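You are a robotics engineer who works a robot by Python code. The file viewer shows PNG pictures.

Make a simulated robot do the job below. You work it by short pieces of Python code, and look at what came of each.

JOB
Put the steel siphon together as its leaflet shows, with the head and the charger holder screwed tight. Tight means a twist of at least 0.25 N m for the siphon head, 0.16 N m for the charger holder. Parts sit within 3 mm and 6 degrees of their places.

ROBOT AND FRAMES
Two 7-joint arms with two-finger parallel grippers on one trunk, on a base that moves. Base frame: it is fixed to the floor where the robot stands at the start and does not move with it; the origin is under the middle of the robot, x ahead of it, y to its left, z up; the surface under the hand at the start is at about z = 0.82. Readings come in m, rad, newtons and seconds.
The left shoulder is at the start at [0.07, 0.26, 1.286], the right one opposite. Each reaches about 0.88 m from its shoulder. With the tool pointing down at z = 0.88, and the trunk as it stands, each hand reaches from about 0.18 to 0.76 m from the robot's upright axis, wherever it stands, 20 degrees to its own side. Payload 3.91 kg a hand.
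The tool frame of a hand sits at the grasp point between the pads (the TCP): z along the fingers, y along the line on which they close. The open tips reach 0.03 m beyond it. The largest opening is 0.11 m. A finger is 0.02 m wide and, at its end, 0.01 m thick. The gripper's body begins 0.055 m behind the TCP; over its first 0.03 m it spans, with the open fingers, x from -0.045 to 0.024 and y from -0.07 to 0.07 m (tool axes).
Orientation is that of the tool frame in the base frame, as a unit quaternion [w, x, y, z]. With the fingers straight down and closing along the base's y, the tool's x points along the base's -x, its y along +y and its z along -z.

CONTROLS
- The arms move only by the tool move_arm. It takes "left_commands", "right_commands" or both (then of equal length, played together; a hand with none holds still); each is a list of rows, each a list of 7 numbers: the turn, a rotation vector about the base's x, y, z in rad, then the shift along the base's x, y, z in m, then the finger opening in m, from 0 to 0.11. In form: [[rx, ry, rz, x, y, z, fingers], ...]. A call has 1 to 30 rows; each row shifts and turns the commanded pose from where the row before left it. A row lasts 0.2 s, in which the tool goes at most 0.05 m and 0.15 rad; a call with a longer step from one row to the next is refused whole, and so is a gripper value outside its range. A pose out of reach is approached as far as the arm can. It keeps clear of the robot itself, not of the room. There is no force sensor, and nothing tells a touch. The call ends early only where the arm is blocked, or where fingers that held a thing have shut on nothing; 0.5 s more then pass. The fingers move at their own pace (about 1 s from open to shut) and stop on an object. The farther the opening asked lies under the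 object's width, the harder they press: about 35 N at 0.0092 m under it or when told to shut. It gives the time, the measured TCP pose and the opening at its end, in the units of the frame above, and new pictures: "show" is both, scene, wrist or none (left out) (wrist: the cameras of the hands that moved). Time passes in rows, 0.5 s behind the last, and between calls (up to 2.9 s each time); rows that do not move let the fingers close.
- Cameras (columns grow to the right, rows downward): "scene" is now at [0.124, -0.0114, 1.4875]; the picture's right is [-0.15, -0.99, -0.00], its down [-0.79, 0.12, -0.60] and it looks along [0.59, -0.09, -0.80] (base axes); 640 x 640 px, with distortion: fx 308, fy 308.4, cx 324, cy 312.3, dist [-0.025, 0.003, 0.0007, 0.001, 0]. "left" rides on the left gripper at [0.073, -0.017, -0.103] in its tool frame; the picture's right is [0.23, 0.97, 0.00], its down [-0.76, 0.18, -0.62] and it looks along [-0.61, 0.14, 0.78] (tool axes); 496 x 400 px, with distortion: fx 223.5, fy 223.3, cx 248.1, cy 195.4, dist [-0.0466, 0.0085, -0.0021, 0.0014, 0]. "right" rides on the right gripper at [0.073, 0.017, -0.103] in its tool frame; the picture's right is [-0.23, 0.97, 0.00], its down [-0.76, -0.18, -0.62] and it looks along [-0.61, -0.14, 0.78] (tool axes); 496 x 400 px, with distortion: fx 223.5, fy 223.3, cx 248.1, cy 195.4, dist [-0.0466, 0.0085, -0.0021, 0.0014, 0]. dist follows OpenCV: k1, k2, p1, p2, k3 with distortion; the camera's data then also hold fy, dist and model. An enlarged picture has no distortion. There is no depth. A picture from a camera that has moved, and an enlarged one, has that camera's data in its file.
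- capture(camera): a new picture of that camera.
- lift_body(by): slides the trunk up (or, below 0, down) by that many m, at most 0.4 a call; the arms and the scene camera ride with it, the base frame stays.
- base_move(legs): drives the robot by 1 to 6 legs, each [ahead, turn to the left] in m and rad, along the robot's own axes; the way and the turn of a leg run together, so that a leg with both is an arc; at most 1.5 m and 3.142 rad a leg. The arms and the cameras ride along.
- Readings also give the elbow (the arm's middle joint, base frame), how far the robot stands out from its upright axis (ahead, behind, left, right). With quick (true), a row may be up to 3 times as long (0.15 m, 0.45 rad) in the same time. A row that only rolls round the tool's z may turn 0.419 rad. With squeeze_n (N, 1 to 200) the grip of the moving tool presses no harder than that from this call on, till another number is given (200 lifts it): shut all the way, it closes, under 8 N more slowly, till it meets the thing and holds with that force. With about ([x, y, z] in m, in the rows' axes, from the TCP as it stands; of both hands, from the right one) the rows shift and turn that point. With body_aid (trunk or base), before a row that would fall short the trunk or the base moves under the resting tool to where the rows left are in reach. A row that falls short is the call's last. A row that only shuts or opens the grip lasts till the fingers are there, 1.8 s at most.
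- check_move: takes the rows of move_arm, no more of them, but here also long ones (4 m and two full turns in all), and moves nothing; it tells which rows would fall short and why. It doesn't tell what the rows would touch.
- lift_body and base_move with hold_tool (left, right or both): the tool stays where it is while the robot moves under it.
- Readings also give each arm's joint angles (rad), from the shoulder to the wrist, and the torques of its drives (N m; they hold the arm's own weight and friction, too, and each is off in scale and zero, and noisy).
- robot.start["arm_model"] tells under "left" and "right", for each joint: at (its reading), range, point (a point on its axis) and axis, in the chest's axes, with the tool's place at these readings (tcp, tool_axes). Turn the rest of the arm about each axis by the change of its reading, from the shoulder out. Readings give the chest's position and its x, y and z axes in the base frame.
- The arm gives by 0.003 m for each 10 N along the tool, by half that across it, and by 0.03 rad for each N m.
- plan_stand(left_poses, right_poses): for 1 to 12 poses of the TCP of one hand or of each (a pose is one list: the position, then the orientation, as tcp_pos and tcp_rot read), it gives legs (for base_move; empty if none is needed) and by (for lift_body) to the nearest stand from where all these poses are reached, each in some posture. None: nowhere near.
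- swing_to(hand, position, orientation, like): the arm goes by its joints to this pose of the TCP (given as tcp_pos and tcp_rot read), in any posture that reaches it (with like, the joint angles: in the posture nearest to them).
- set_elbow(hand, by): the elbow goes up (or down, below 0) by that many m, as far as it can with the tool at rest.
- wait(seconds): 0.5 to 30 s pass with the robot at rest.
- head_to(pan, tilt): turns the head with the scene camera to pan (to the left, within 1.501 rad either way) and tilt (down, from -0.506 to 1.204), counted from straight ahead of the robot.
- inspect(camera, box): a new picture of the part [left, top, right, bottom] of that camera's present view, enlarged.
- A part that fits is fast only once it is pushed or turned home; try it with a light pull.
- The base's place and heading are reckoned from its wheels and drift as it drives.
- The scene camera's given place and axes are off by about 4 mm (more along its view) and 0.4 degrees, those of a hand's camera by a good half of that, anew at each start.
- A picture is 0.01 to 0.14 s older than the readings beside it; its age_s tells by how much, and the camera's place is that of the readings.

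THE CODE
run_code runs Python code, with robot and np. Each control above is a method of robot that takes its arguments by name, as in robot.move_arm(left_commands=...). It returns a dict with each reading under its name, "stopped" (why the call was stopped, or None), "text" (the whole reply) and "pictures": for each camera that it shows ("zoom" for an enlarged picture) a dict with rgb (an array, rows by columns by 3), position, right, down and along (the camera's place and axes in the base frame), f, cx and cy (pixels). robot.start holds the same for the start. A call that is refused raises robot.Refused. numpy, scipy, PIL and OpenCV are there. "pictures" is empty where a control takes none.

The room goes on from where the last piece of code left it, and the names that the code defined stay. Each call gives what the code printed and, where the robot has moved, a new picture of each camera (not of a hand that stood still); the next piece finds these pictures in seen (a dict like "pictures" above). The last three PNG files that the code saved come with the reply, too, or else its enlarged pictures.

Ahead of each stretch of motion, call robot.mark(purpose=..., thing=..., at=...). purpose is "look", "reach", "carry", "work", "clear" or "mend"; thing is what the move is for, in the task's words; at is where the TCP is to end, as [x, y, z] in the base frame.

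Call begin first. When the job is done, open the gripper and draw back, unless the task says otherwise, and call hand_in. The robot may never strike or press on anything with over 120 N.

Request:
begin()

```text
The code runs in /workdir/runs/start0.
time_s: 0.0
left_tcp_pos: [0.6192, 0.1324, 1.2222]
left_tcp_rot: [0.001, 0.0, 1.0, 0.0]
left_width: 0.1099
left_joint angles: [2.119, 0.051, -2.093, 1.04, -1.459, 0.71, 2.45]
left_joint torques: [20.85, -0.25, 4.51, -5.08, 0.04, 0.03, 0.12]
left_elbow: [0.4028, 0.2539, 1.4694]
right_tcp_pos: [0.5233, -0.3565, 1.198]
right_tcp_rot: [-0.001, 0.0, 1.0, 0.0]
right_width: 0.1099
right_joint angles: [2.246, 0.709, -2.096, 1.695, -1.459, 0.485, 2.45]
right_joint torques: [21.2, -6.14, 8.6, -2.7, -0.01, 0.15, 0.16]
right_elbow: [0.3158, -0.4884, 1.4678]
trunk travel left (down, up): [-0.796, 0.144]
robot x, y, heading: [0.0011, 0.0007, -0.002]
stands out: [0.673, 0.284, 0.335, 0.568]
chest position: [0.0008, 0.0002, 1.2868]
chest axes: [[1.0, 0.0, -0.0002], [0.0, 1.0, 0.0001], [0.0002, -0.0001, 1.0]]
head pan, tilt: [-0.15, 0.932]
at 0 s; pictures: scene, right, left
```

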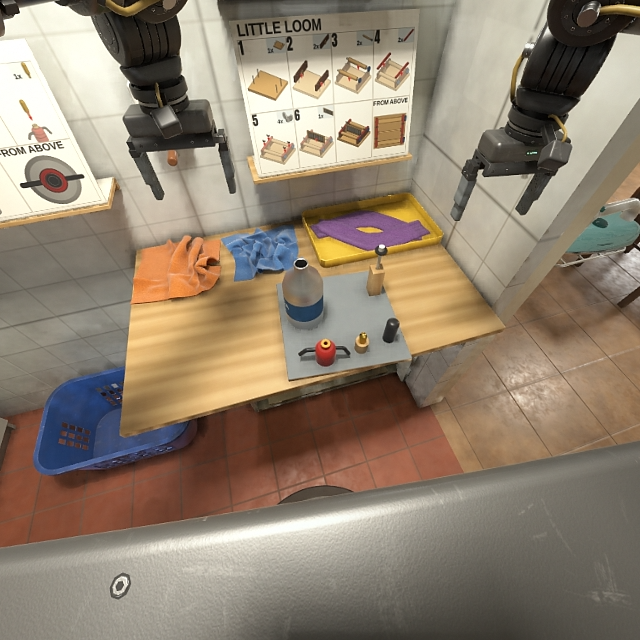

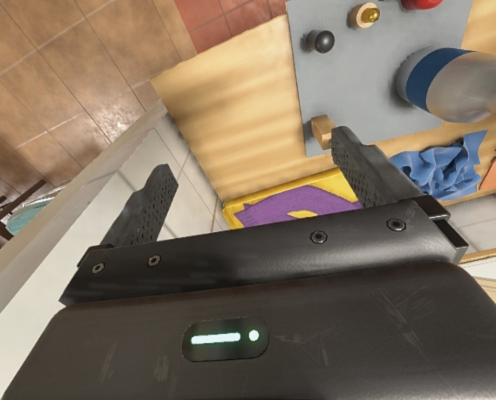

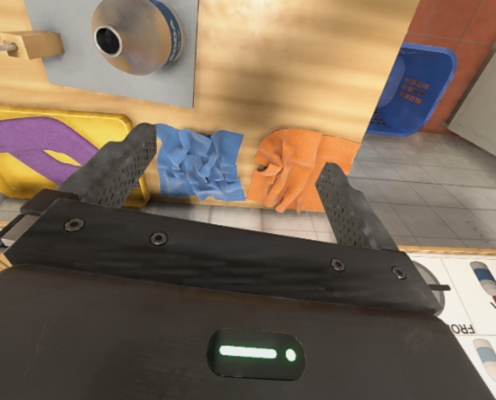

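```python
print(robot.start.keys())
print(robot.start['arm_model'])
r=robot.inspect(camera='scene', box=[260,225,420,385])
r=robot.inspect(camera='scene', box=[0,20,200,220])
```

```text
dict_keys(['stopped', 'text', 'time_s', 'left_tcp_pos', 'left_tcp_rot', 'left_width', 'left_joint angles', 'left_joint torques', 'left_elbow', 'right_tcp_pos', 'right_tcp_rot', 'right_width', 'right_joint angles', 'right_joint torques', 'right_elbow', 'trunk travel left (down, up)', 'robot x, y, heading', 'stands out', 'chest position', 'chest axes', 'head pan, tilt', 'pictures', 'arm_model'])
{'left': {'at': [2.11813, 0.05149, -2.09352, 1.03987, -1.45997, 0.71105, 2.45097], 'range': [[-1.15192, 2.96706], [-0.40143, 2.56563], [-2.56563, 2.56563], [0.03491, 2.51327], [-1.46608, 1.46608], [-2.00713, 2.00713], [-3.00197, 3.00197]], 'point': [[0.0697, 0.188, 0.0001], [0.0697, 0.2603, 0.0001], [0.1665, 0.2662, 0.0591], [0.4016, 0.253, 0.1843], [0.5796, 0.1008, 0.185], [0.6186, 0.133, 0.1263], [0.6185, 0.133, 0.0713]], 'axis': [[0.0, -1.0, 0.0001], [-0.5206, 0.0001, 0.8538], [-0.8526, -0.0515, -0.5199], [0.4292, 0.4984, -0.7532], [-0.5843, -0.4826, -0.6524], [-0.637, 0.7709, 0.0002], [0.0004, 0.0, 1.0]], 'slides': [False, False, False, False, False, False, False], 'tcp': [0.6185, 0.133, -0.0637], 'tool_axes': [[-1.0, 0.0, 0.0004], [0.0, 1.0, 0.0], [-0.0004, 0.0, -1.0]]}, 'right': {'at': [2.24589, 0.70878, -2.09579, 1.69524, -1.45997, 0.48485, 2.44992], 'range': [[-1.15192, 2.96706], [-0.40143, 2.56563], [-2.56563, 2.56563], [0.03491, 2.51327], [-1.46608, 1.46608], [-2.00713, 2.00713], [-3.00197, 3.00197]], 'point': [[0.0697, -0.1876, 0.0001], [0.0697, -0.26, 0.0001], [0.137, -0.3339, 0.054], [0.3173, -0.4859, 0.1785], [0.4947, -0.3334, 0.1703], [0.5226, -0.3564, 0.1017], [0.5226, -0.3564, 0.0467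]], 'axis': [[0.0, -1.0, 0.0001], [0.6252, -0.0001, -0.7805], [0.5925, -0.6509, 0.4747], [-0.2863, 0.3806, 0.8793], [0.6814, -0.5643, 0.4662], [0.6378, 0.7702, 0.0001], [0.0002, 0.0, -1.0]], 'slides': [False, False, False, False, False, False, False], 'tcp': [0.5226, -0.3564, -0.0883], 'tool_axes': [[-1.0, 0.0, -0.0002], [0.0, 1.0, 0.0], [0.0002, 0.0, -1.0]]}}
at 0 s; pictures: 002_zoom.png, 003_zoom.png
```

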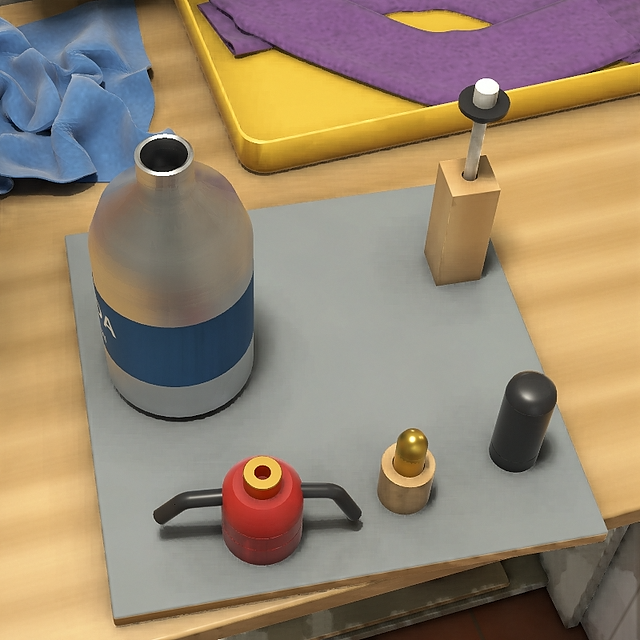

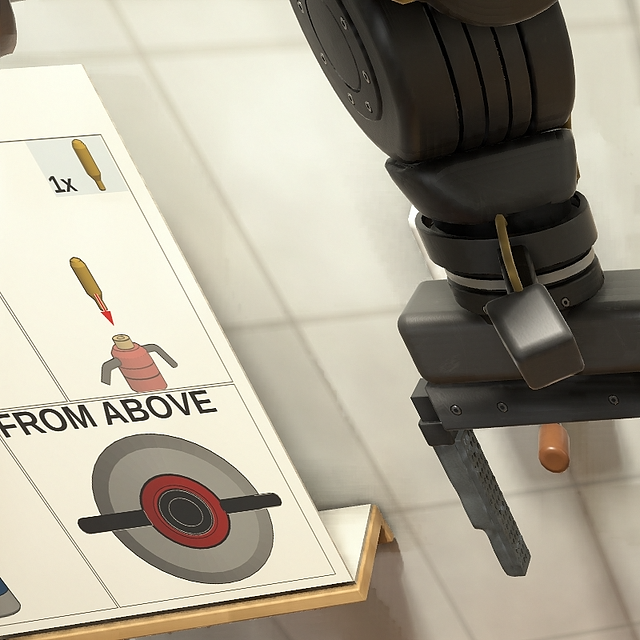

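```python
robot.mark(purpose='look', thing='siphon leaflet', at=robot.start['left_tcp_pos'])
r=robot.head_to(pan=0.65, tilt=0.5)
print(r['text'])
```

```text
time_s: 1.5
left_tcp_pos: [0.6192, 0.1324, 1.2222]
left_tcp_rot: [0.001, 0.0, 1.0, 0.0]
left_width: 0.1099
left_joint angles: [2.119, 0.051, -2.093, 1.04, -1.459, 0.71, 2.45]
left_joint torques: [21.05, -0.13, 4.66, -5.11, 0.04, 0.04, 0.13]
left_elbow: [0.4028, 0.2539, 1.4694]
right_tcp_pos: [0.5233, -0.3566, 1.198]
right_tcp_rot: [-0.001, 0.0, 1.0, 0.0]
right_width: 0.1099
right_joint angles: [2.246, 0.709, -2.096, 1.695, -1.459, 0.485, 2.45]
right_joint torques: [21.03, -5.74, 8.83, -2.6, 0.02, 0.11, 0.16]
right_elbow: [0.3158, -0.4884, 1.4678]
trunk travel left (down, up): [-0.796, 0.144]
robot x, y, heading: [0.0011, 0.0007, -0.002]
stands out: [0.673, 0.284, 0.335, 0.568]
chest position: [0.0008, 0.0002, 1.2868]
chest axes: [[1.0, 0.0, -0.0002], [0.0, 1.0, 0.0001], [0.0002, -0.0001, 1.0]]
head pan, tilt: [0.648, 0.499]
at 2 s; pictures: scene
```

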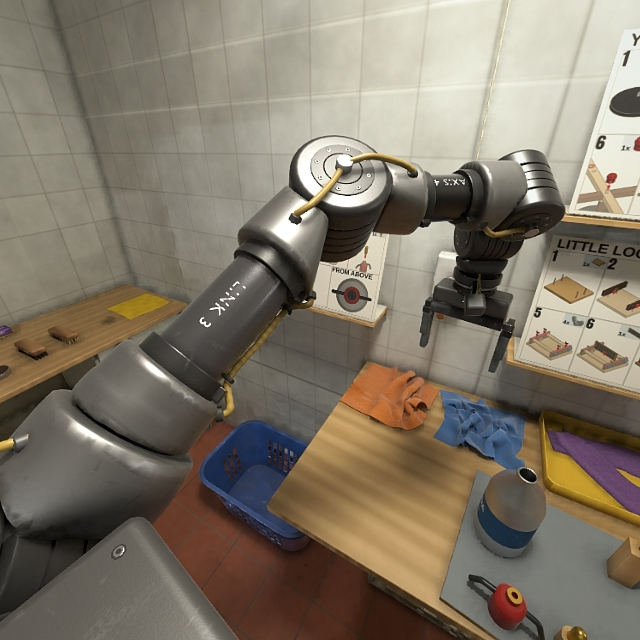

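```python
import cv2
from PIL import Image
from scipy.spatial.transform import Rotation as Rot
P0=robot.start['pictures']
for k,v in P0.items():
    print(k,{a:(b if a!='rgb' else b.shape) for a,b in v.items()})
print({a:(b if a!='rgb' else b.shape) for a,b in seen['scene'].items()})
S1=seen['scene']
z1=robot.inspect(camera='scene', box=[440,440,640,640])['pictures']['zoom']
print({a:(b if a!='rgb' else b.shape) for a,b in z1.items()})
zl=robot.inspect(camera='left', box=[0,0,200,130])['pictures']['zoom']
zr=robot.inspect(camera='right', box=[280,0,496,170])['pictures']['zoom']
```

```text
scene {'position': array([ 0.124 , -0.0114,  1.4875]), 'right': array([-1.500e-01, -9.887e-01, -1.000e-04]), 'down': array([-0.7938,  0.1205, -0.5961]), 'along': array([ 0.5893, -0.0893, -0.8029]), 'f': 308.0, 'cx': 324.0, 'cy': 312.3, 'fy': 308.4, 'dist': array([-0.025 ,  0.003 ,  0.0007,  0.001 ,  0.    ]), 'model': 'radial', 'age_s': 0.118, 'rgb': (640, 640, 3)}
right {'position': array([ 0.4498, -0.34  ,  1.3009]), 'right': array([2.275e-01, 9.737e-01, 8.000e-04]), 'down': array([ 0.7618, -0.1784,  0.6229]), 'along': array([ 0.6067, -0.1411, -0.7823]), 'f': 223.5, 'cx': 248.1, 'cy': 195.4, 'fy': 223.3, 'dist': array([-0.0466,  0.0085, -0.0021,  0.0014,  0.    ]), 'model': 'radial', 'age_s': 0.134, 'rgb': (400, 496, 3)}
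left {'position': array([0.5459, 0.1164, 1.3249]), 'right': array([-0.2265,  0.974 ,  0.0016]), 'down': array([0.7613, 0.1761, 0.6241]), 'along': array([ 0.6075,  0.1425, -0.7814]), 'f': 223.5, 'cx': 248.1, 'cy': 195.4, 'fy': 223.3, 'dist': array([-0.0466,  0.0085, -0.0021,  0.0014,  0.    ]), 'model': 'radial', 'age_s': 0.132, 'rgb': (400, 496, 3)}
{'position': array([0.1239, 0.0553, 1.5241]), 'right': array([ 6.032e-01, -7.976e-01, -3.000e-04]), 'down': array([-0.3818, -0.2884, -0.8781]), 'along': array([ 0.7003,  0.5297, -0.4785]), 'f': 308.0, 'cx': 324.0, 'cy': 312.3, 'fy': 308.4, 'dist': array([-0.025 ,  0.003 ,  0.0007,  0.001 ,  0.    ]), 'model': 'radial', 'age_s': 0.111, 'rgb': (640, 640, 3)}
{'position': array([0.1239, 0.0553, 1.5241]), 'right': array([ 6.032e-01, -7.976e-01, -3.000e-04]), 'down': array([-0.3818, -0.2884, -0.8781]), 'along': array([ 0.7003,  0.5297, -0.4785]), 'f': 931.7, 'cx': -352.4, 'cy': -388.0, 'age_s': 0.111, 'rgb': (640, 640, 3)}
at 2 s; pictures: 006_zoom.png, 007_zoom.png, 008_zoom.png
```

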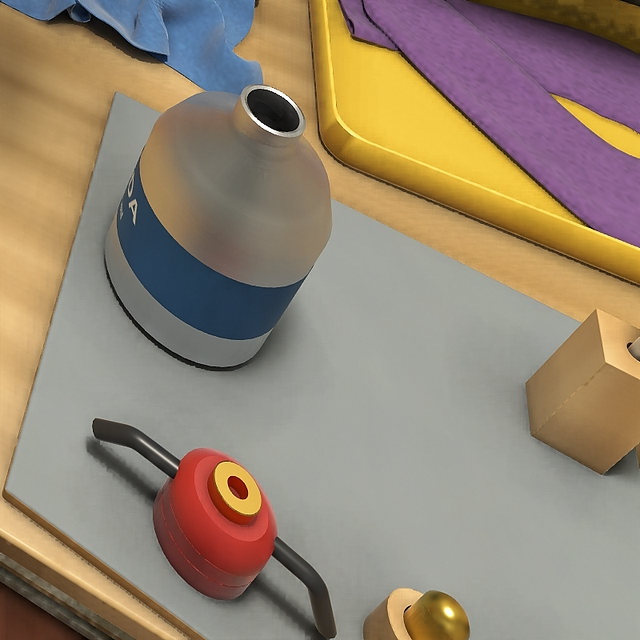

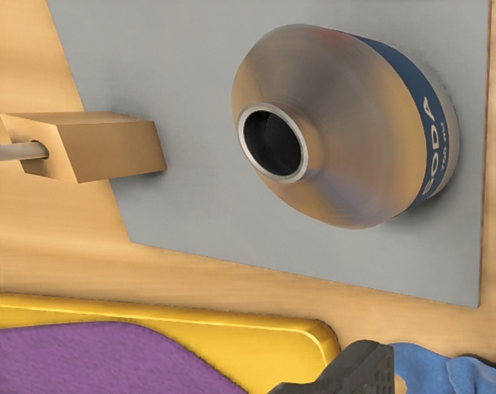

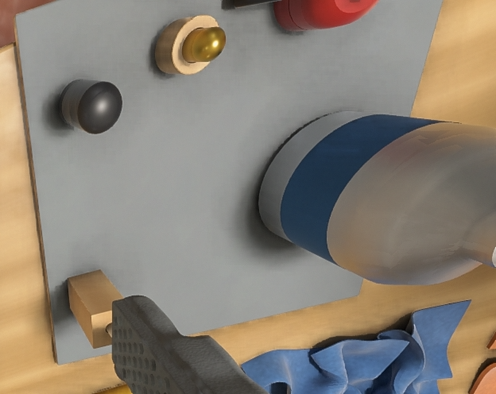

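```python
import os,json
print(os.listdir('.'))
def ray(p,u,v):
    fy=p.get('fy',p['f'])
    if 'dist' in p:
        K=np.array([[p['f'],0,p['cx']],[0,fy,p['cy']],[0,0,1]])
        x,y=cv2.undistortPoints(np.array([[[u,v]]],float),K,np.array(p['dist'])).ravel()
    else:
        x,y=(u-p['cx'])/p['f'],(v-p['cy'])/fy
    d=x*np.array(p['right'])+y*np.array(p['down'])+np.array(p['along'])
    return np.array(p['position']),d/np.linalg.norm(d)
def proj(p,X):
    X=np.atleast_2d(X)-np.array(p['position'])
    c=np.stack([X@p['right'],X@p['down'],X@p['along']],1)
    fy=p.get('fy',p['f'])
    K=np.array([[p['f'],0,p['cx']],[0,fy,p['cy']],[0,0,1]])
    d=np.array(p.get('dist',np.zeros(5)),float)
    return cv2.projectPoints(c,np.zeros(3),np.zeros(3),K,d)[0].reshape(-1,2)
def tri(*obs):
    A=np.zeros((3,3));b=np.zeros(3);rs=[]
    for p,u,v in obs:
        o,d=ray(p,u,v);M=np.eye(3)-np.outer(d,d);A+=M;b+=M@o;rs.append((o,M))
    X=np.linalg.solve(A,b)
    return X.round(4),[round(float(np.linalg.norm(M@(X-o))),4) for o,M in rs]
def onz(p,u,v,z):
    o,d=ray(p,u,v);return (o+d*(z-o[2])/d[2]).round(4)
im=Image.open('002_zoom.png');print(im.info)
```

```text
['now.json', '.link', '.new', '.mark', '.shown', 'printed.txt', 'pics']
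Traceback (most recent call last):
  File "code4", line 27, in <module>
    im=Image.open('002_zoom.png');print(im.info)
FileNotFoundError: [Errno 2] No such file or directory: '002_zoom.png'
at 2 s; pictures: none, as the robot has not moved
```

```python
print(os.listdir('pics'))
im=Image.open('pics/002_zoom.png');print(im.info)
```

```text
['001_scene.png', '001_right.png', '007_zoom.json', '005_right.png', '008_zoom.png', '000_scene.png', '003_zoom.json', '000_left.json', '001_right.json', '000_left.png', '002_zoom.json', '005_right.json', '000_scene.json', '007_zoom.png', '005_scene.png', '008_zoom.json', '005_scene.json', '000_right.png', '001_left.png', '001_left.json', '006_zoom.json', '006_zoom.png', '004_scene.json', '005_left.json', '004_scene.png', '005_left.png', '003_zoom.png', '002_zoom.png', '001_scene.json', '000_right.json']
{}
at 2 s; pictures: none, as the robot has not moved
```

```python
def load(n):
    d=json.load(open(f'pics/{n}.json'))
    d={k:(np.array(v) if isinstance(v,list) else v) for k,v in d.items()}
    d['rgb']=np.array(Image.open(f'pics/{n}.png').convert('RGB'));return d
z0=load('002_zoom');print({a:b for a,b in z0.items() if a!='rgb'})
print('mouth',tri((z0,164,154),(z1,273,109.5),(zl,272.5,142)))
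print('head top',tri((z0,262,471.5),(z1,238,487.5)))
print('holder top',tri((z0,531,392),(zr,100,107)))
print('charger top',tri((z0,412.5,441),(zr,211,43)))
print('mat corner far-left',tri((z0,66,236),(z1,116,92),(zl,478,307),(zr,360,293)))
print('mat corner far-right',tri((zl,132,241),(zr,56,362)))
print('mat corner near-right',tri((z0,606,534),(zr,17,14)))
print('stand hole',tri((z0,470,175),(zl,39,150)))
zs=[]
for box in ([495,455,555,515],[465,565,555,640]):
    zs.append(robot.inspect(camera='scene', box=box)['pictures']['zoom'])
zs.append(robot.inspect(camera='left', box=[396,240,496,400])['pictures']['zoom'])
```

```text
{'position': array([ 0.124 , -0.0114,  1.4875]), 'right': array([-1.500e-01, -9.887e-01, -1.000e-04]), 'down': array([-0.7938,  0.1205, -0.5961]), 'along': array([ 0.5893, -0.0893, -0.8029]), 'f': 1227.8, 'cx': 256.1, 'cy': 349.3, 'age_s': 0.118}
mouth (array([ 0.5961, -0.0316,  1.028 ]), [0.0021, 0.0033, 0.0014])
head top (array([ 0.4934, -0.0707,  0.8605]), [0.001, 0.001])
holder top (array([ 0.5006, -0.2315,  0.898 ]), [0.0015, 0.0015])
charger top (array([ 0.4832, -0.1578,  0.8892]), [0.0016, 0.0016])
mat corner far-left (array([0.7218, 0.0359, 0.8327]), [0.0024, 0.0048, 0.0026, 0.0023])
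mat corner far-right (array([ 0.7323, -0.2646,  0.8287]), [0.0007, 0.0007])
mat corner near-right (array([ 0.4379, -0.2718,  0.8301]), [0.0008, 0.0008])
stand hole (array([ 0.6514, -0.2289,  0.9273]), [0.0002, 0.0002])
at 2 s; pictures: 009_zoom.png, 010_zoom.png, 011_zoom.png
```

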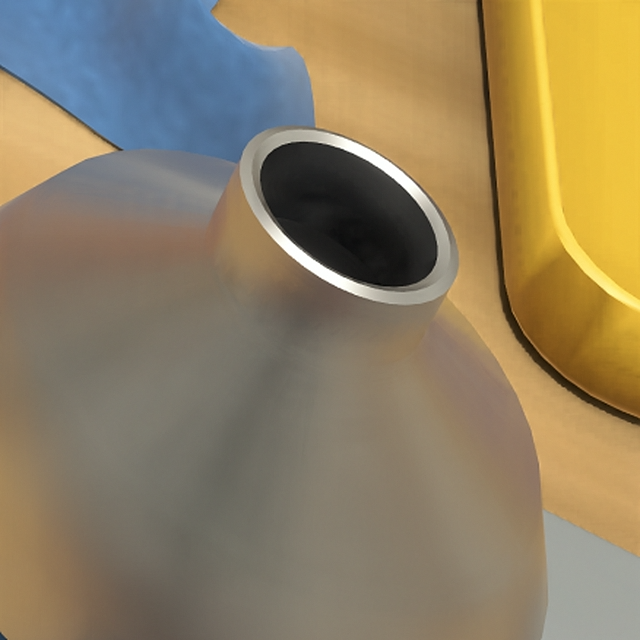

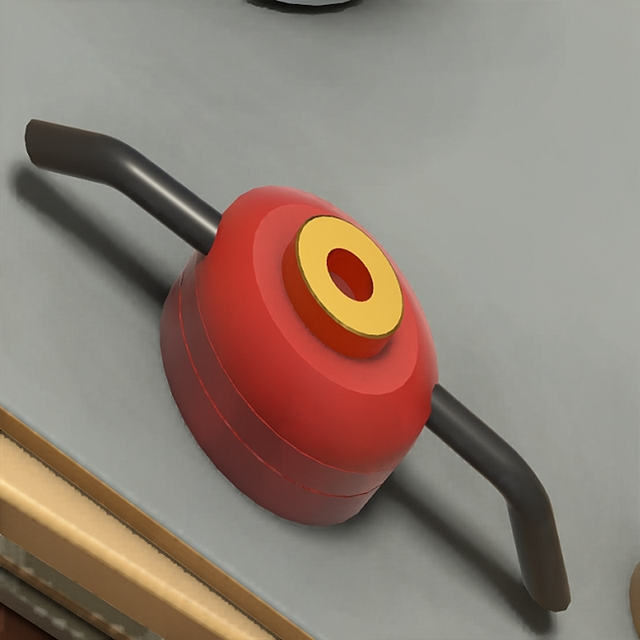

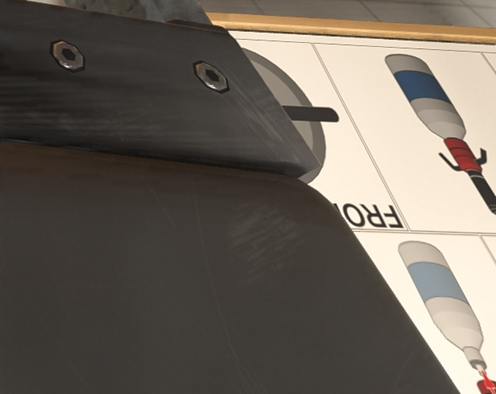

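```python
from scipy.optimize import least_squares
AM=robot.start['arm_model']
def fk(h,q,chest=np.array([0.0008,0.0002,1.2868])):
    m=AM[h];R=np.eye(3);t=np.zeros(3);pts=[]
    for i in range(7):
        p=np.array(m['point'][i]);a=np.array(m['axis'][i]);a=a/np.linalg.norm(a)
        pts.append(R@p+t+chest)
        Ri=Rot.from_rotvec(a*(q[i]-m['at'][i])).as_matrix()
        t=R@(p-Ri@p)+t;R=R@Ri
    return R@np.array(m['tcp'])+t+chest,R@np.array(m['tool_axes']).T,np.array(pts)
def ik(h,pos,R,q0,chest=np.array([0.0008,0.0002,1.2868]),w=0.003):
    rg=np.array(AM[h]['range'])
    def f(q):
        p,Rq,_=fk(h,q,chest)
        return np.r_[p-pos,0.3*Rot.from_matrix(Rq@R.T).as_rotvec(),w*(q-q0)]
    s=least_squares(f,np.clip(q0,rg[:,0]+1e-3,rg[:,1]-1e-3),bounds=(rg[:,0],rg[:,1]))
    return s.x.round(3),np.linalg.norm(s.fun[:6]).round(4),fk(h,s.x,chest)[2][3].round(3)
def q2R(q): return Rot.from_quat([q[1],q[2],q[3],q[0]]).as_matrix()
def R2q(R):
    x,y,z,w=Rot.from_matrix(R).as_quat();return [w,x,y,z]
def side(phi,t):
    z=np.array([np.sin(phi)*np.cos(t),-np.cos(phi)*np.cos(t),-np.sin(t)])
    x=np.array([np.sin(phi)*np.sin(t),-np.cos(phi)*np.sin(t),np.cos(t)])
    return np.stack([x,np.cross(z,x),z],1)
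def down(yaw): return Rot.from_rotvec([0,0,yaw]).as_matrix()@np.diag([-1.,1,-1])
B=np.array([0.596,-0.032])
def circ(c,r,z,n=90):
    a=np.linspace(0,2*np.pi,n);return np.stack([c[0]+r*np.cos(a),c[1]+r*np.sin(a),np.full(n,z)],1)
def overlay(p,curves,name,s=1):
    im=cv2.resize(p['rgb'],None,fx=s,fy=s,interpolation=cv2.INTER_CUBIC).copy()
    for c in curves:
        uv=(proj(p,c)+0.5)*s-0.5
        cv2.polylines(im,[np.round(uv*16).astype(np.int32)],False,(0,255,0),1,cv2.LINE_AA,4)
    Image.fromarray(im).save(name)
print('head',onz(z0,262,471.5,0.885),'tips',onz(z0,160,516,0.845),onz(z0,355,513,0.845))
print('tube top',onz(z0,487,87,1.0),onz(z0,487,87,0.99))
cur=[circ(B,0.046,0.83),circ(B,0.046,0.96),circ(B,0.016,1.028),circ((0.479,-0.068),0.0225,0.83),circ((0.479,-0.068),0.0105,0.885),circ((0.5006,-0.2315),0.014,0.83),circ((0.483,-0.158),0.016,0.83)]
overlay(z0,cur,'o1.png',2)
for phi in (0,0.3,0.6):
  for t in (0,0.3):
    R=side(phi,t)
    print(phi,t,ik('left',np.r_[B,0.91],R,np.array([0.5,0.4,-0.8,1.2,0,0,0])),ik('left',np.r_[B,0.91]-0.12*R[:,2],R,np.array([0.5,0.4,-0.8,1.2,0,0,0])))
```

```text
head [ 0.4801 -0.0687  0.885 ] tips [ 0.4826 -0.0082  0.845 ] [ 0.4672 -0.1227  0.845 ]
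tube top [ 0.6513 -0.2286  1.    ] [ 0.6621 -0.233   0.99  ]
0 0 (array([ 0.993,  0.157, -1.941,  0.709,  0.639,  0.928, -1.672]), np.float64(0.0001), array([0.381, 0.291, 1.071])) (array([ 0.978,  0.354, -1.924,  0.736,  0.771,  1.086, -1.58 ]), np.float64(0.0001), array([0.367, 0.364, 1.074]))
0 0.3 (array([ 1.208,  0.254, -2.049,  1.051,  0.243,  0.646, -1.868]), np.float64(0.0001), array([0.414, 0.329, 1.141])) (array([ 1.272,  0.522, -1.993,  1.234,  0.135,  0.747, -1.962]), np.float64(0.0001), array([0.394, 0.425, 1.174]))
0.3 0 (array([ 0.945,  0.31 , -1.791,  1.117,  0.447,  0.479, -1.973]), np.float64(0.0001), array([0.366, 0.347, 1.065])) (array([ 0.865,  0.603, -1.667,  1.351,  0.338,  0.574, -2.101]), np.float64(0.0001), array([0.319, 0.45 , 1.071]))
0.3 0.3 (array([ 1.075,  0.373, -1.769,  1.321,  0.073,  0.22 , -2.024]), np.float64(0.0001), array([0.387, 0.37 , 1.109])) (array([ 0.969,  0.692, -1.498,  1.613, -0.159,  0.236, -2.161]), np.float64(0.0001), array([0.328, 0.478, 1.113]))
0.6 0 (array([ 0.814,  0.341, -1.641,  1.313,  0.471,  0.119, -2.163]), np.float64(0.0001), array([0.336, 0.358, 1.033])) (array([ 0.601,  0.631, -1.421,  1.636,  0.345,  0.17 , -2.347]), np.float64(0.0001), array([0.257, 0.459, 1.023]))
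0.6 0.3 (array([ 0.946,  0.395, -1.643,  1.488,  0.147, -0.181, -2.083]), np.float64(0.0001), array([0.362, 0.378, 1.074])) (array([ 0.717,  0.695, -1.311,  1.875, -0.047, -0.242, -2.233]), np.float64(0.0001), array([0.28 , 0.48 , 1.058]))
at 2 s; pictures: o1.png
```

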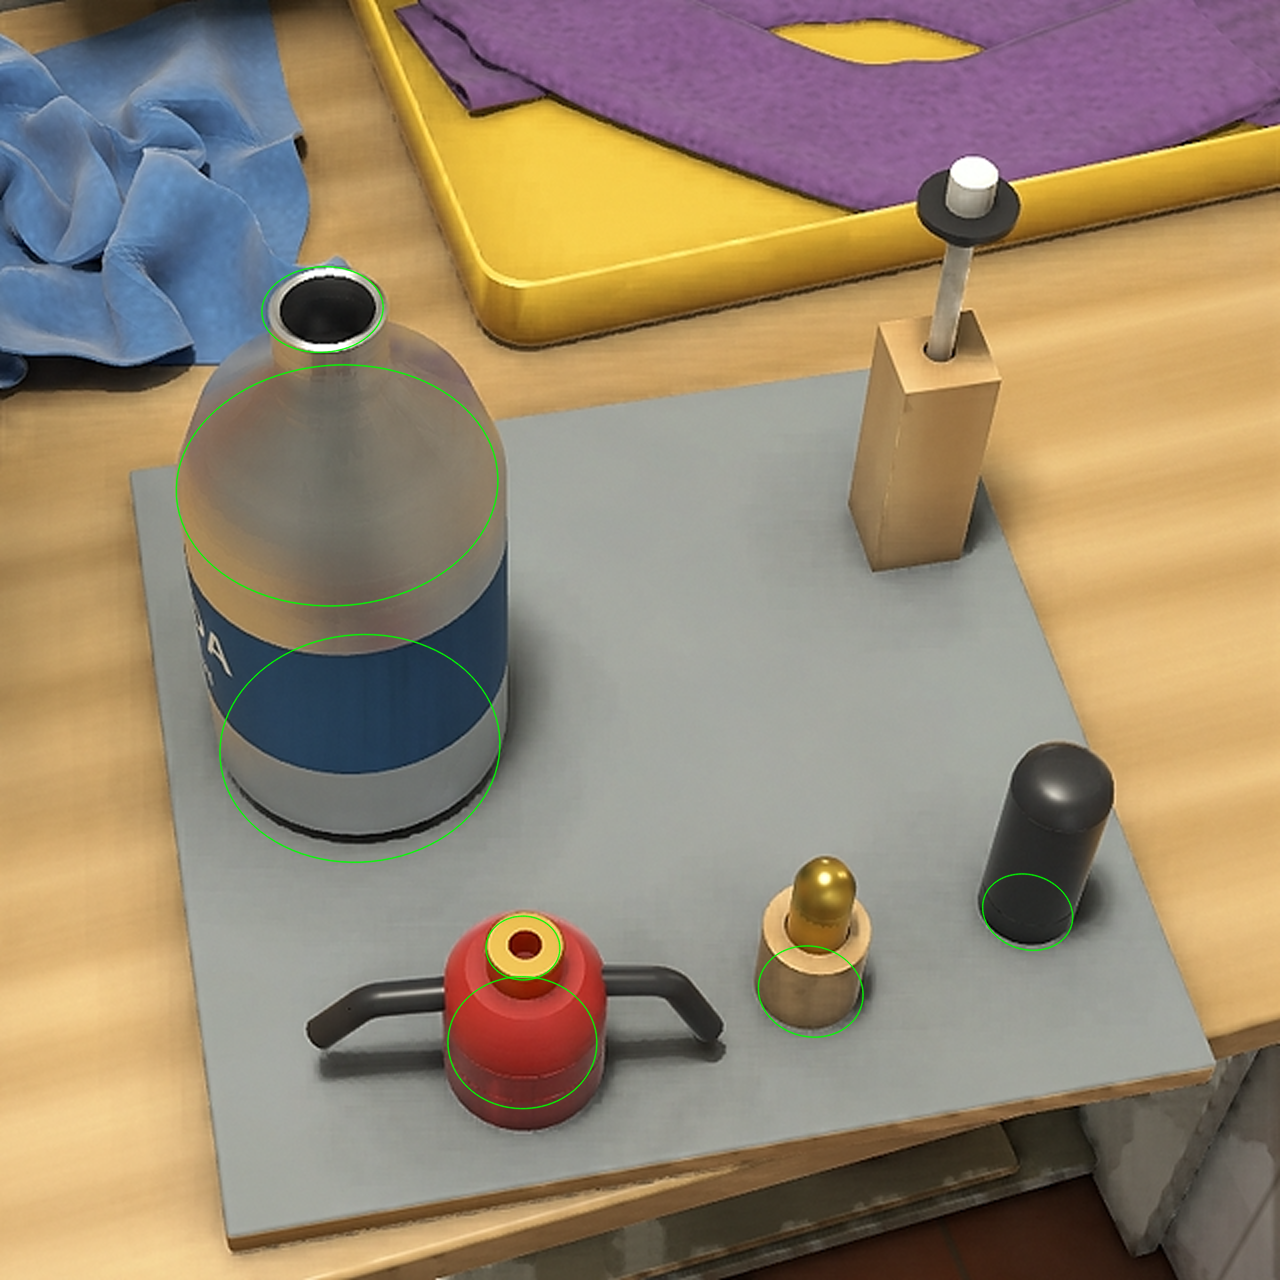

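```python
from scipy.spatial.transform import Slerp
from scipy.interpolate import PchipInterpolator
def sideD(phi,t): return side(phi,t)@np.diag([-1.,-1,1])
cmd={'left':[np.array(robot.start['left_tcp_pos']),down(0)],'right':[np.array(robot.start['right_tcp_pos']),down(0)]}
def ease(n):
    t=np.linspace(0,1,n+1);return 0.5*t+0.5*(3*t*t-2*t**3)
def rows_from(ps,Rs,ws):
    return [list(Rot.from_matrix(Rs[i+1]@Rs[i].T).as_rotvec())+list(ps[i+1]-ps[i])+[float(ws[i])] for i in range(len(ps)-1)]
def bez(pts,s):
    pts=[np.array(p,float) for p in pts]
    while len(pts)>1: pts=[(1-s)*a+s*b for a,b in zip(pts[:-1],pts[1:])]
    return pts[0]
def path(h,pts,R1,w,n):
    p0,R0=cmd[h];s=ease(n)
    if R1 is None:R1=R0
    ps=[bez([p0]+list(pts),x) for x in s]
    Rs=Slerp([0,1],Rot.from_matrix([R0,R1]))(np.clip(s,0,1)).as_matrix()
    return rows_from(ps,Rs,[w]*n if np.isscalar(w) else w)
last=None
def go(left=None,right=None,quiet=False,**k):
    global last
    a={}
    if left is not None:a['left_commands']=[[float(x) for x in r] for r in left]
    if right is not None:a['right_commands']=[[float(x) for x in r] for r in right]
    r=robot.move_arm(**a,**k);last=r
    for h,rows in(('left',left),('right',right)):
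        if rows is None: continue
        for x in rows:
            cmd[h][0]=cmd[h][0]+np.array(x[3:6]);cmd[h][1]=Rot.from_rotvec(x[:3]).as_matrix()@cmd[h][1]
        if not quiet: report(r,h)
    if r['stopped']:print('STOPPED',r['stopped'])
    return r
def report(r,h):
    print(h,'t',r['time_s'],'pos',r[h+'_tcp_pos'],'err mm',((np.array(r[h+'_tcp_pos'])-cmd[h][0])*1000).round(1),'rot err',Rot.from_matrix(q2R(r[h+'_tcp_rot'])@cmd[h][1].T).as_rotvec().round(4),'w',r[h+'_width'],'\n  q',r[h+'_joint angles'],'tau',r[h+'_joint torques'],'chest',r['chest position'])
RL=sideD(0.3,0.2)
preL=np.r_[B,0.93]-0.14*RL[:,2];preL[2]=0.99
print(preL)
rowsL=path('left',[[0.54,0.19,1.12],preL],RL,0.11,17)
print(np.abs(np.linalg.norm(np.array(rowsL)[:,:3],axis=1)).max())
print(robot.check_move(left_commands=rowsL)['text'])
qr=np.array(robot.start['right_joint angles'])
for p,y in (((0.651,-0.229,1.02),0.6),((0.651,-0.229,1.15),0.6),((0.596,-0.032,1.23),0.8),((0.596,-0.032,1.05),0.8),((0.472,-0.067,0.87),0.8)):
    print(p,ik('right',np.array(p),down(y),qr))
```

```text
[0.55545187 0.09908107 0.99      ]
0.13198589745352107
every row is in reach
(0.651, -0.229, 1.02) (array([ 1.832,  0.232, -2.288,  1.14 , -1.058,  0.495,  1.917]), np.float64(0.0001), array([ 0.437, -0.324,  1.364]))
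(0.651, -0.229, 1.15) (array([ 2.061,  0.191, -2.337,  1.116, -1.179,  0.715,  1.85 ]), np.float64(0.0001), array([ 0.412, -0.31 ,  1.445]))
(0.596, -0.032, 1.23) (array([ 2.225, -0.158, -2.263,  1.09 , -1.164,  0.929,  1.98 ]), np.float64(0.0002), array([ 0.376, -0.177,  1.496]))
(0.596, -0.032, 1.05) (array([ 1.879, -0.08 , -2.145,  1.204, -1.107,  0.495,  2.082]), np.float64(0.0001), array([ 0.433, -0.204,  1.385]))
(0.472, -0.067, 0.87) (array([ 1.547,  0.08 , -2.128,  1.641, -1.014, -0.06 ,  2.322]), np.float64(0.0), array([ 0.449, -0.264,  1.262]))
at 2 s; pictures: scene
```

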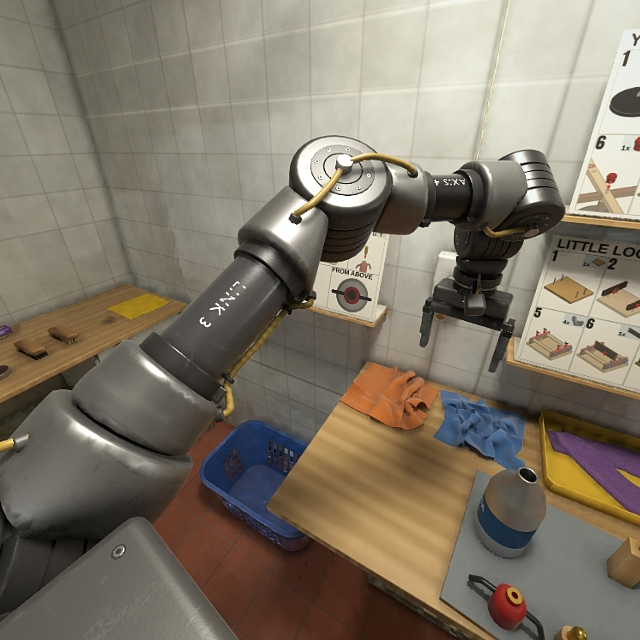

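```python
robot.mark(purpose='reach', thing='siphon bottle', at=[float(x) for x in preL])
r=go(left=rowsL)
print(r['left_elbow'])
```

```text
left t 5.4 pos [0.5564, 0.0994, 0.9902] err mm [0.9 0.3 0.2] rot err [ 0.0002  0.0025 -0.0032] w 0.1099 
  q [1.19, 0.766, -1.848, 1.698, 0.183, 0.288, 1.148] tau [16.15, 0.83, 8.49, 1.29, 2.06, 0.32, 0.17] chest [0.0009, -0.0005, 1.2874]
[0.3379, 0.5002, 1.1672]
at 5 s; pictures: scene, left
```

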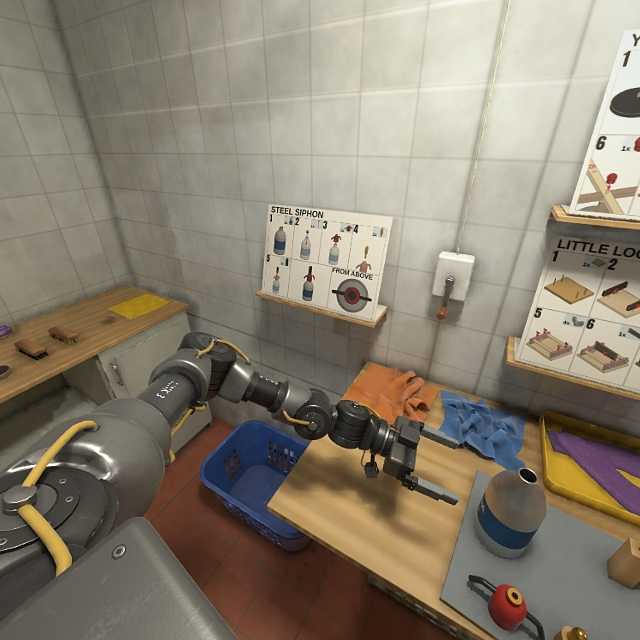

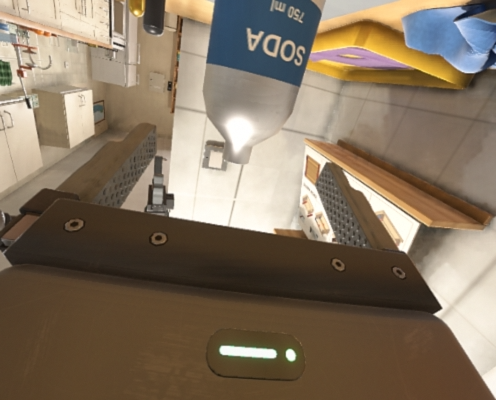

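```python
L1=seen['left']
for box in ([255,190,400,335],[260,205,335,280],[255,245,330,320]):
    robot.inspect(camera='scene', box=box)
```

```text
at 5 s; pictures: 016_zoom.png, 017_zoom.png, 018_zoom.png
```

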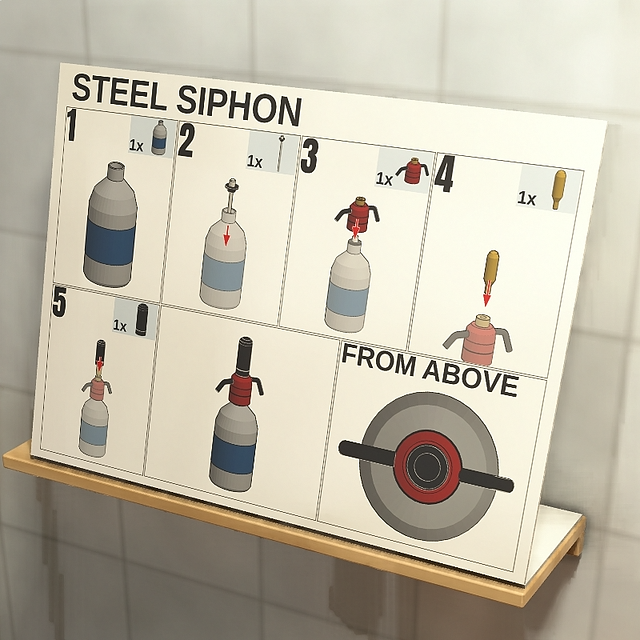

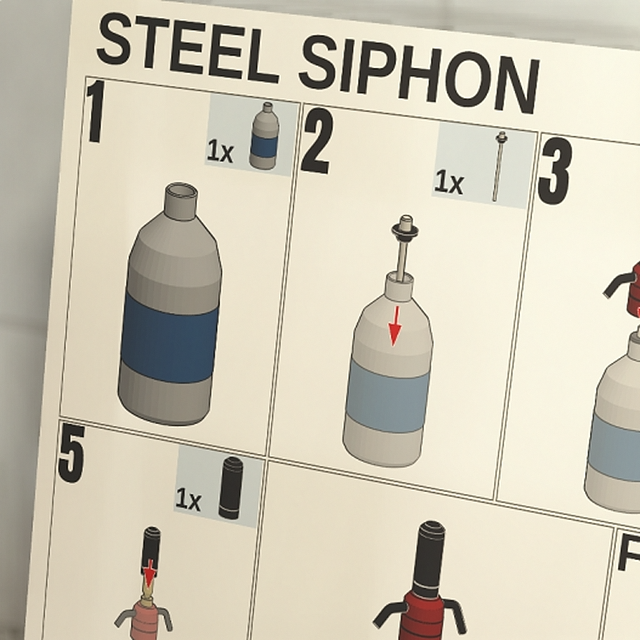

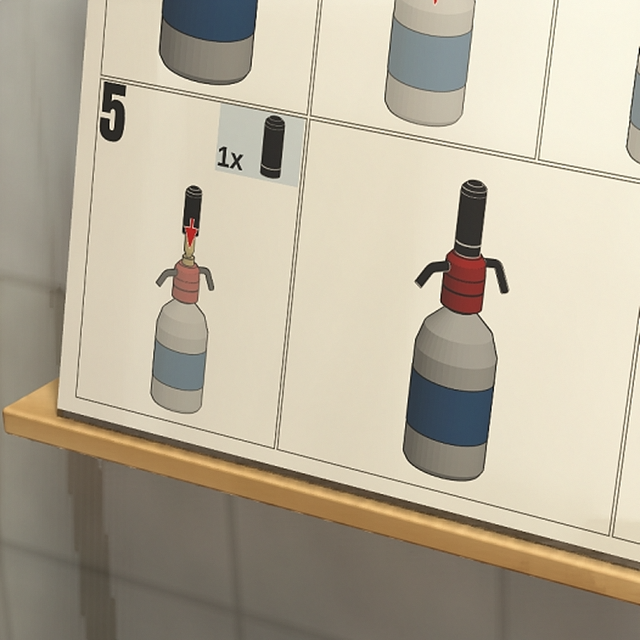

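```python
robot.inspect(camera='scene', box=[318,212,392,286])
zg=robot.inspect(camera='scene', box=[340,395,470,525])['pictures']['zoom']
zl2=robot.inspect(camera='left', box=[185,105,295,195])['pictures']['zoom']
```

```text
at 5 s; pictures: 019_zoom.png, 020_zoom.png, 021_zoom.png
```

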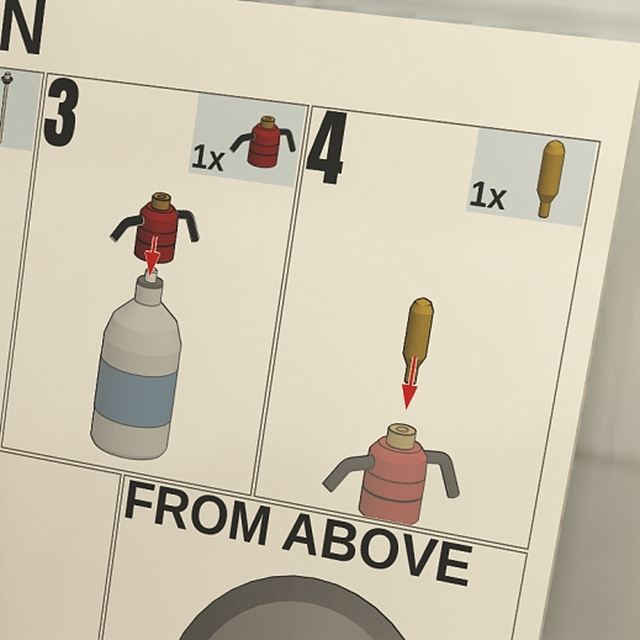

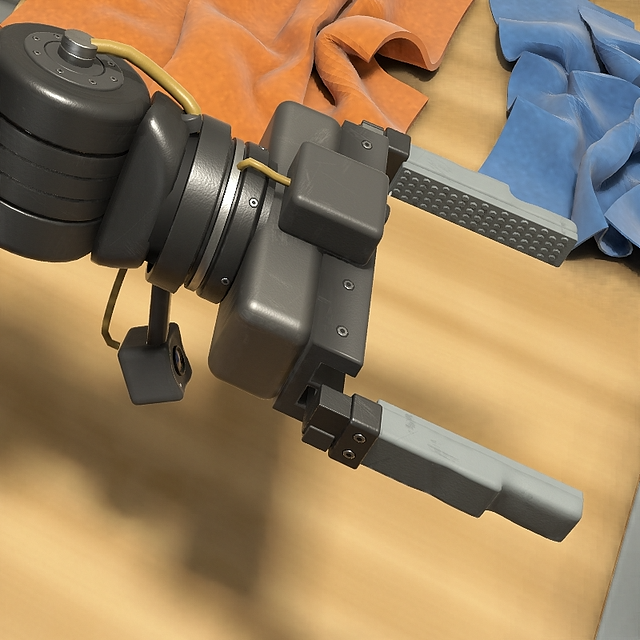

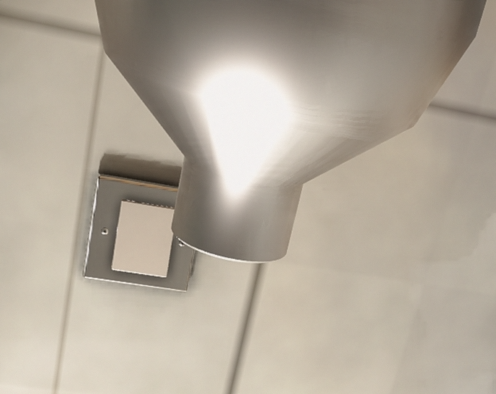

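```python
robot.mark(purpose='look', thing='siphon parts', at=[float(x) for x in cmd['right'][0]])
r=robot.head_to(pan=-0.15, tilt=0.85)
S2=r['pictures']['scene']
def zoom(cam,X,half,p=None):
    p=p or robot.capture(camera=cam)['pictures'][cam]
    u,v=proj(p,X)[0];H,W=p['rgb'].shape[:2]
    hw=half*W/H
    u=np.clip(u,hw,W-hw);v=np.clip(v,half,H-half)
    return robot.inspect(camera=cam,box=[int(round(u-hw)),int(round(v-half)),int(round(u+hw)),int(round(v+half))])['pictures']['zoom']
zt=zoom('scene',[0.651,-0.229,0.96],30)
zb=zoom('scene',[0.596,-0.032,1.02],25)
zh=zoom('scene',[0.48,-0.14,0.86],55)
```

```text
at 7 s; pictures: scene, 024_zoom.png, 026_zoom.png, 028_zoom.png
```

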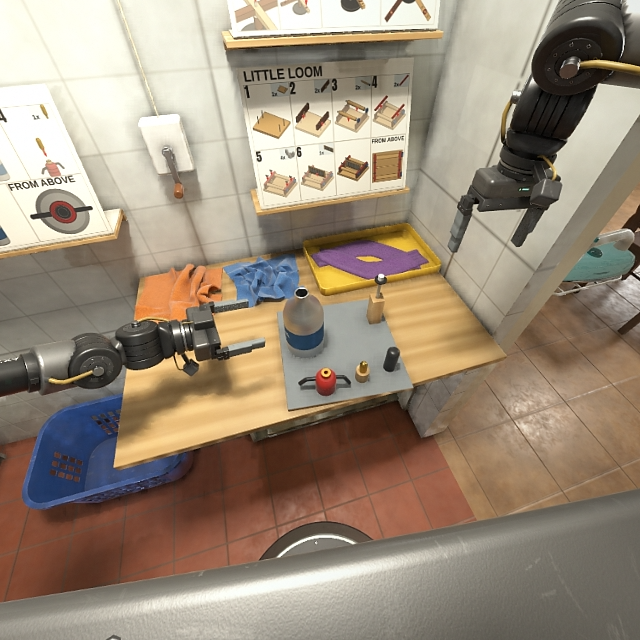

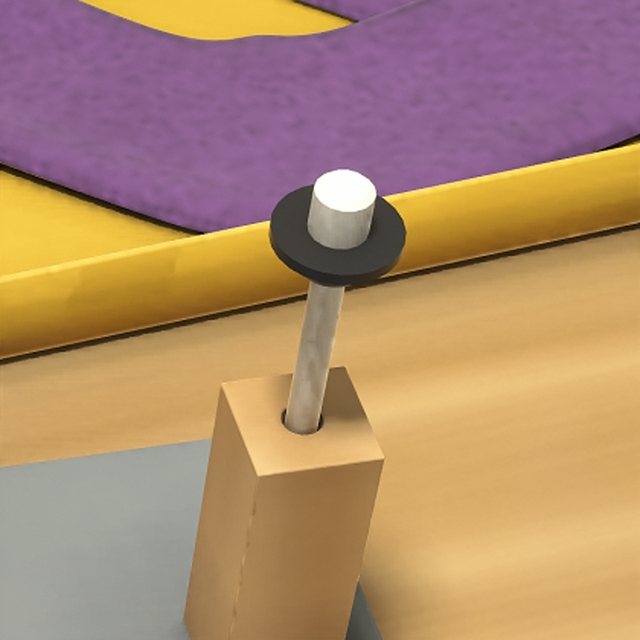

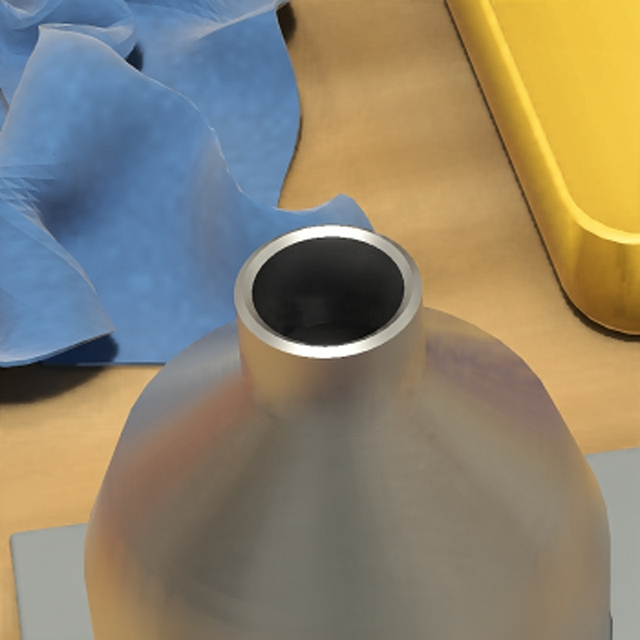

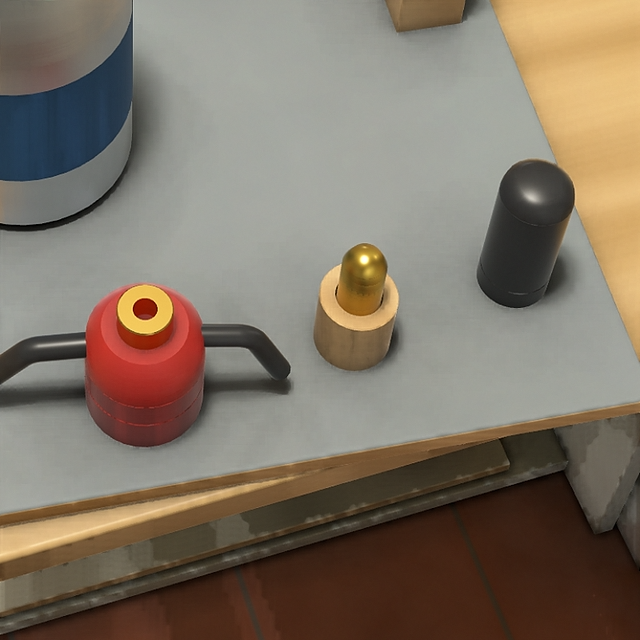

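```python
tgt=[0.651,-0.229,1.05]
robot.mark(purpose='reach', thing='siphon tube', at=tgt)
rows=path('right',[[0.64,-0.24,1.17],tgt],down(0.8),0.045,10)
r=go(right=rows)
zr1=zoom('right',[0.651,-0.229,0.99],60)
zs1=zoom('scene',[0.651,-0.229,1.01],30)
```

```text
right t 9.3 pos [0.6503, -0.2294, 1.0487] err mm [-0.7 -0.4 -1.3] rot err [-0.0018 -0.0008 -0.0033] w 0.0447 
  q [1.868, 0.239, -2.236, 1.134, -1.141, 0.503, 1.681] tau [28.46, -1.63, 6.76, -3.69, -0.09, 0.12, 0.07] chest [0.0013, -0.0018, 1.2868]
at 9 s; pictures: scene, right, 032_zoom.png, 034_zoom.png
```

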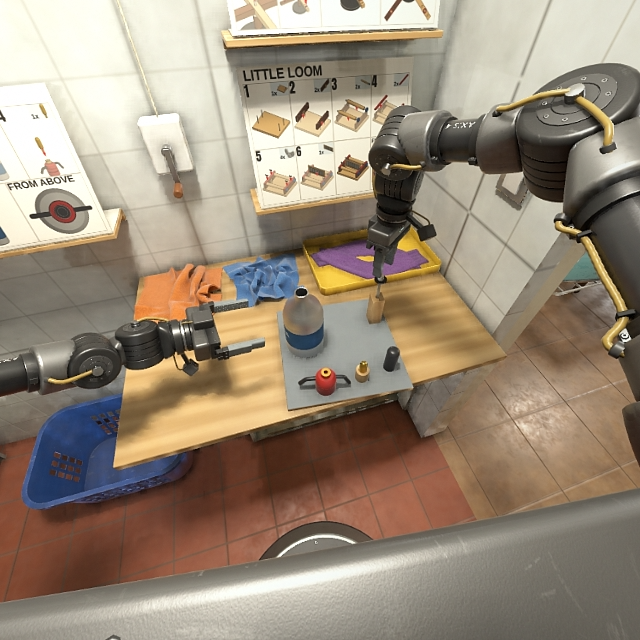

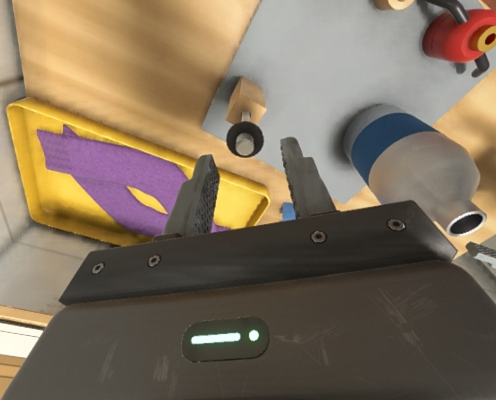

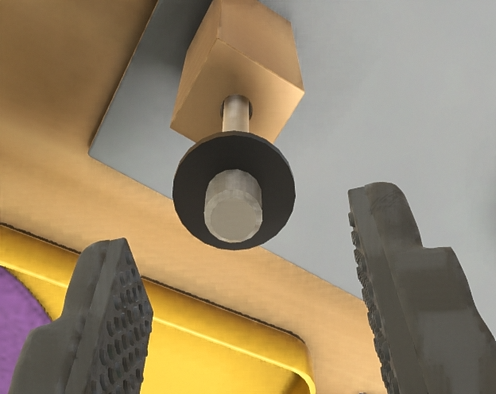

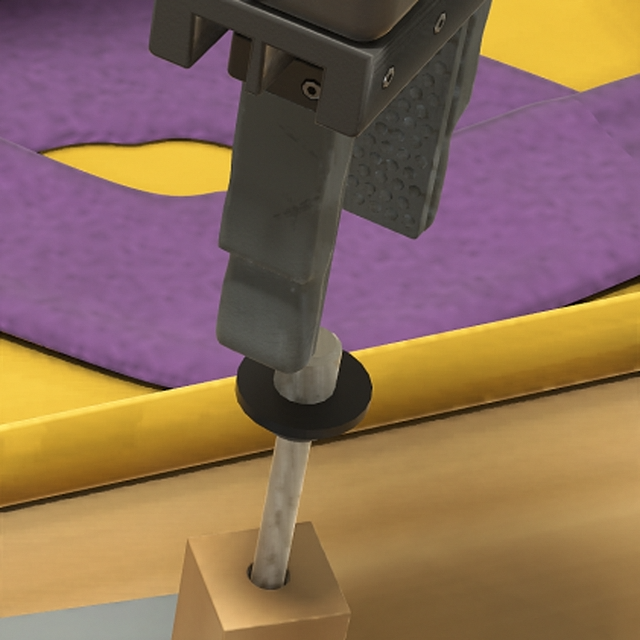

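```python
from scipy.ndimage import map_coordinates, gaussian_filter
def edgefit(p,uv,z,r,search=5,arc=None,it=3,fixr=False):
    c=onz(p,uv[0],uv[1],z)[:2].astype(float)
    img=np.stack([gaussian_filter(p['rgb'][...,k].astype(float),1.0) for k in range(3)],-1)
    a=np.linspace(0,2*np.pi,120,endpoint=False)
    if arc is not None:
        a0=np.arctan2(p['position'][1]-c[1],p['position'][0]-c[0]);a=a0+np.linspace(arc[0],arc[1],80)
    for k in range(it):
        C=lambda rr:np.stack([c[0]+rr*np.cos(a),c[1]+rr*np.sin(a),np.full(len(a),z)],1)
        u=proj(p,C(r));n=proj(p,C(r*1.01))-u;n/=np.linalg.norm(n,axis=1)[:,None]
        s=np.arange(-search,search+.01,0.25)*(1 if k==0 else 0.6)
        Q=u[:,None]+s[None,:,None]*n[:,None]
        val=np.stack([map_coordinates(img[...,j],[Q[...,1],Q[...,0]],order=1,mode='nearest') for j in range(3)],-1)
        g=gaussian_filter(np.linalg.norm(np.gradient(val,axis=1),axis=2),(0,2));i=g.argmax(1)
        E=Q[np.arange(len(a)),i]
        W=[]
        for e in E:
            o,d=ray(p,*e);W.append((o+d*(z-o[2])/d[2])[:2])
        W=np.array(W)
        sol=least_squares(lambda x:np.linalg.norm(W-x[:2],axis=1)-(r if fixr else x[2]),np.r_[c,r],loss='cauchy',f_scale=0.0002)
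        c=sol.x[:2];r=r if fixr else sol.x[2]
    X=np.r_[c,z];uv=proj(p,X)[0]
    print('fit',X.round(4),'r',round(r,5),'uv',uv.round(1),'mad mm',round(1000*np.median(abs(sol.fun)),3))
    return (p,uv[0],uv[1]),X,r
def toolpts(r,h,pts): return np.array(r[h+'_tcp_pos'])+np.array(pts)@q2R(r[h+'_tcp_rot']).T
def fingers(r,h):
    w=r[h+'_width']/2
    return [toolpts(r,h,[[-.01,s*w,0],[-.01,s*w,.03],[.01,s*w,.03],[.01,s*w,0]]) for s in(1,-1)]
o1,X1,r1=edgefit(zr1,(234,192),0.988,0.015,arc=(1.2,5.08))
o2,X2,r2=edgefit(zt,(338,229),0.988,0.015,arc=(1.5,4.78))
print(tri(o1,o2)); print('knob',tri((zr1,233,216),(zt,345,189)))
print('hole',tri((zr1,237,108),(zt,303,420)))
zr2=zoom('right',[0.596,-0.032,1.028],35)
o3,X3,r3=edgefit(zb,(329,291),1.028,0.0155)
o4,X4,r4=edgefit(zl,(272.5,142),1.028,0.0155,search=3)
overlay(zr1,fingers(r,'right')+[circ(X1,r1,X1[2])],'o1.png',2)
overlay(zs1,fingers(r,'right')+[circ(X1,r1,X1[2])],'o2.png',1)
overlay(zr2,[circ(B,0.0155,1.028)],'o3.png',1)
```

```text
fit [ 0.653  -0.2318  0.988 ] r 0.01492 uv [233.4 195.3] mad mm 0.035
fit [ 0.653  -0.2293  0.988 ] r 0.01524 uv [337.8 227.5] mad mm 0.065
(array([ 0.6546, -0.2307,  0.9856]), [0.0008, 0.0008])
knob (array([ 0.6545, -0.2307,  0.9973]), [0.0009, 0.0009])
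hole (array([ 0.6539, -0.2308,  0.9235]), [0.0007, 0.0007])
fit [ 0.5958 -0.0337  1.028 ] r 0.01557 uv [328.  290.5] mad mm 0.089
fit [ 0.5971 -0.0328  1.028 ] r 0.01525 uv [273.5 144.1] mad mm 0.157
at 9 s; pictures: o1.png, o2.png, o3.png
```

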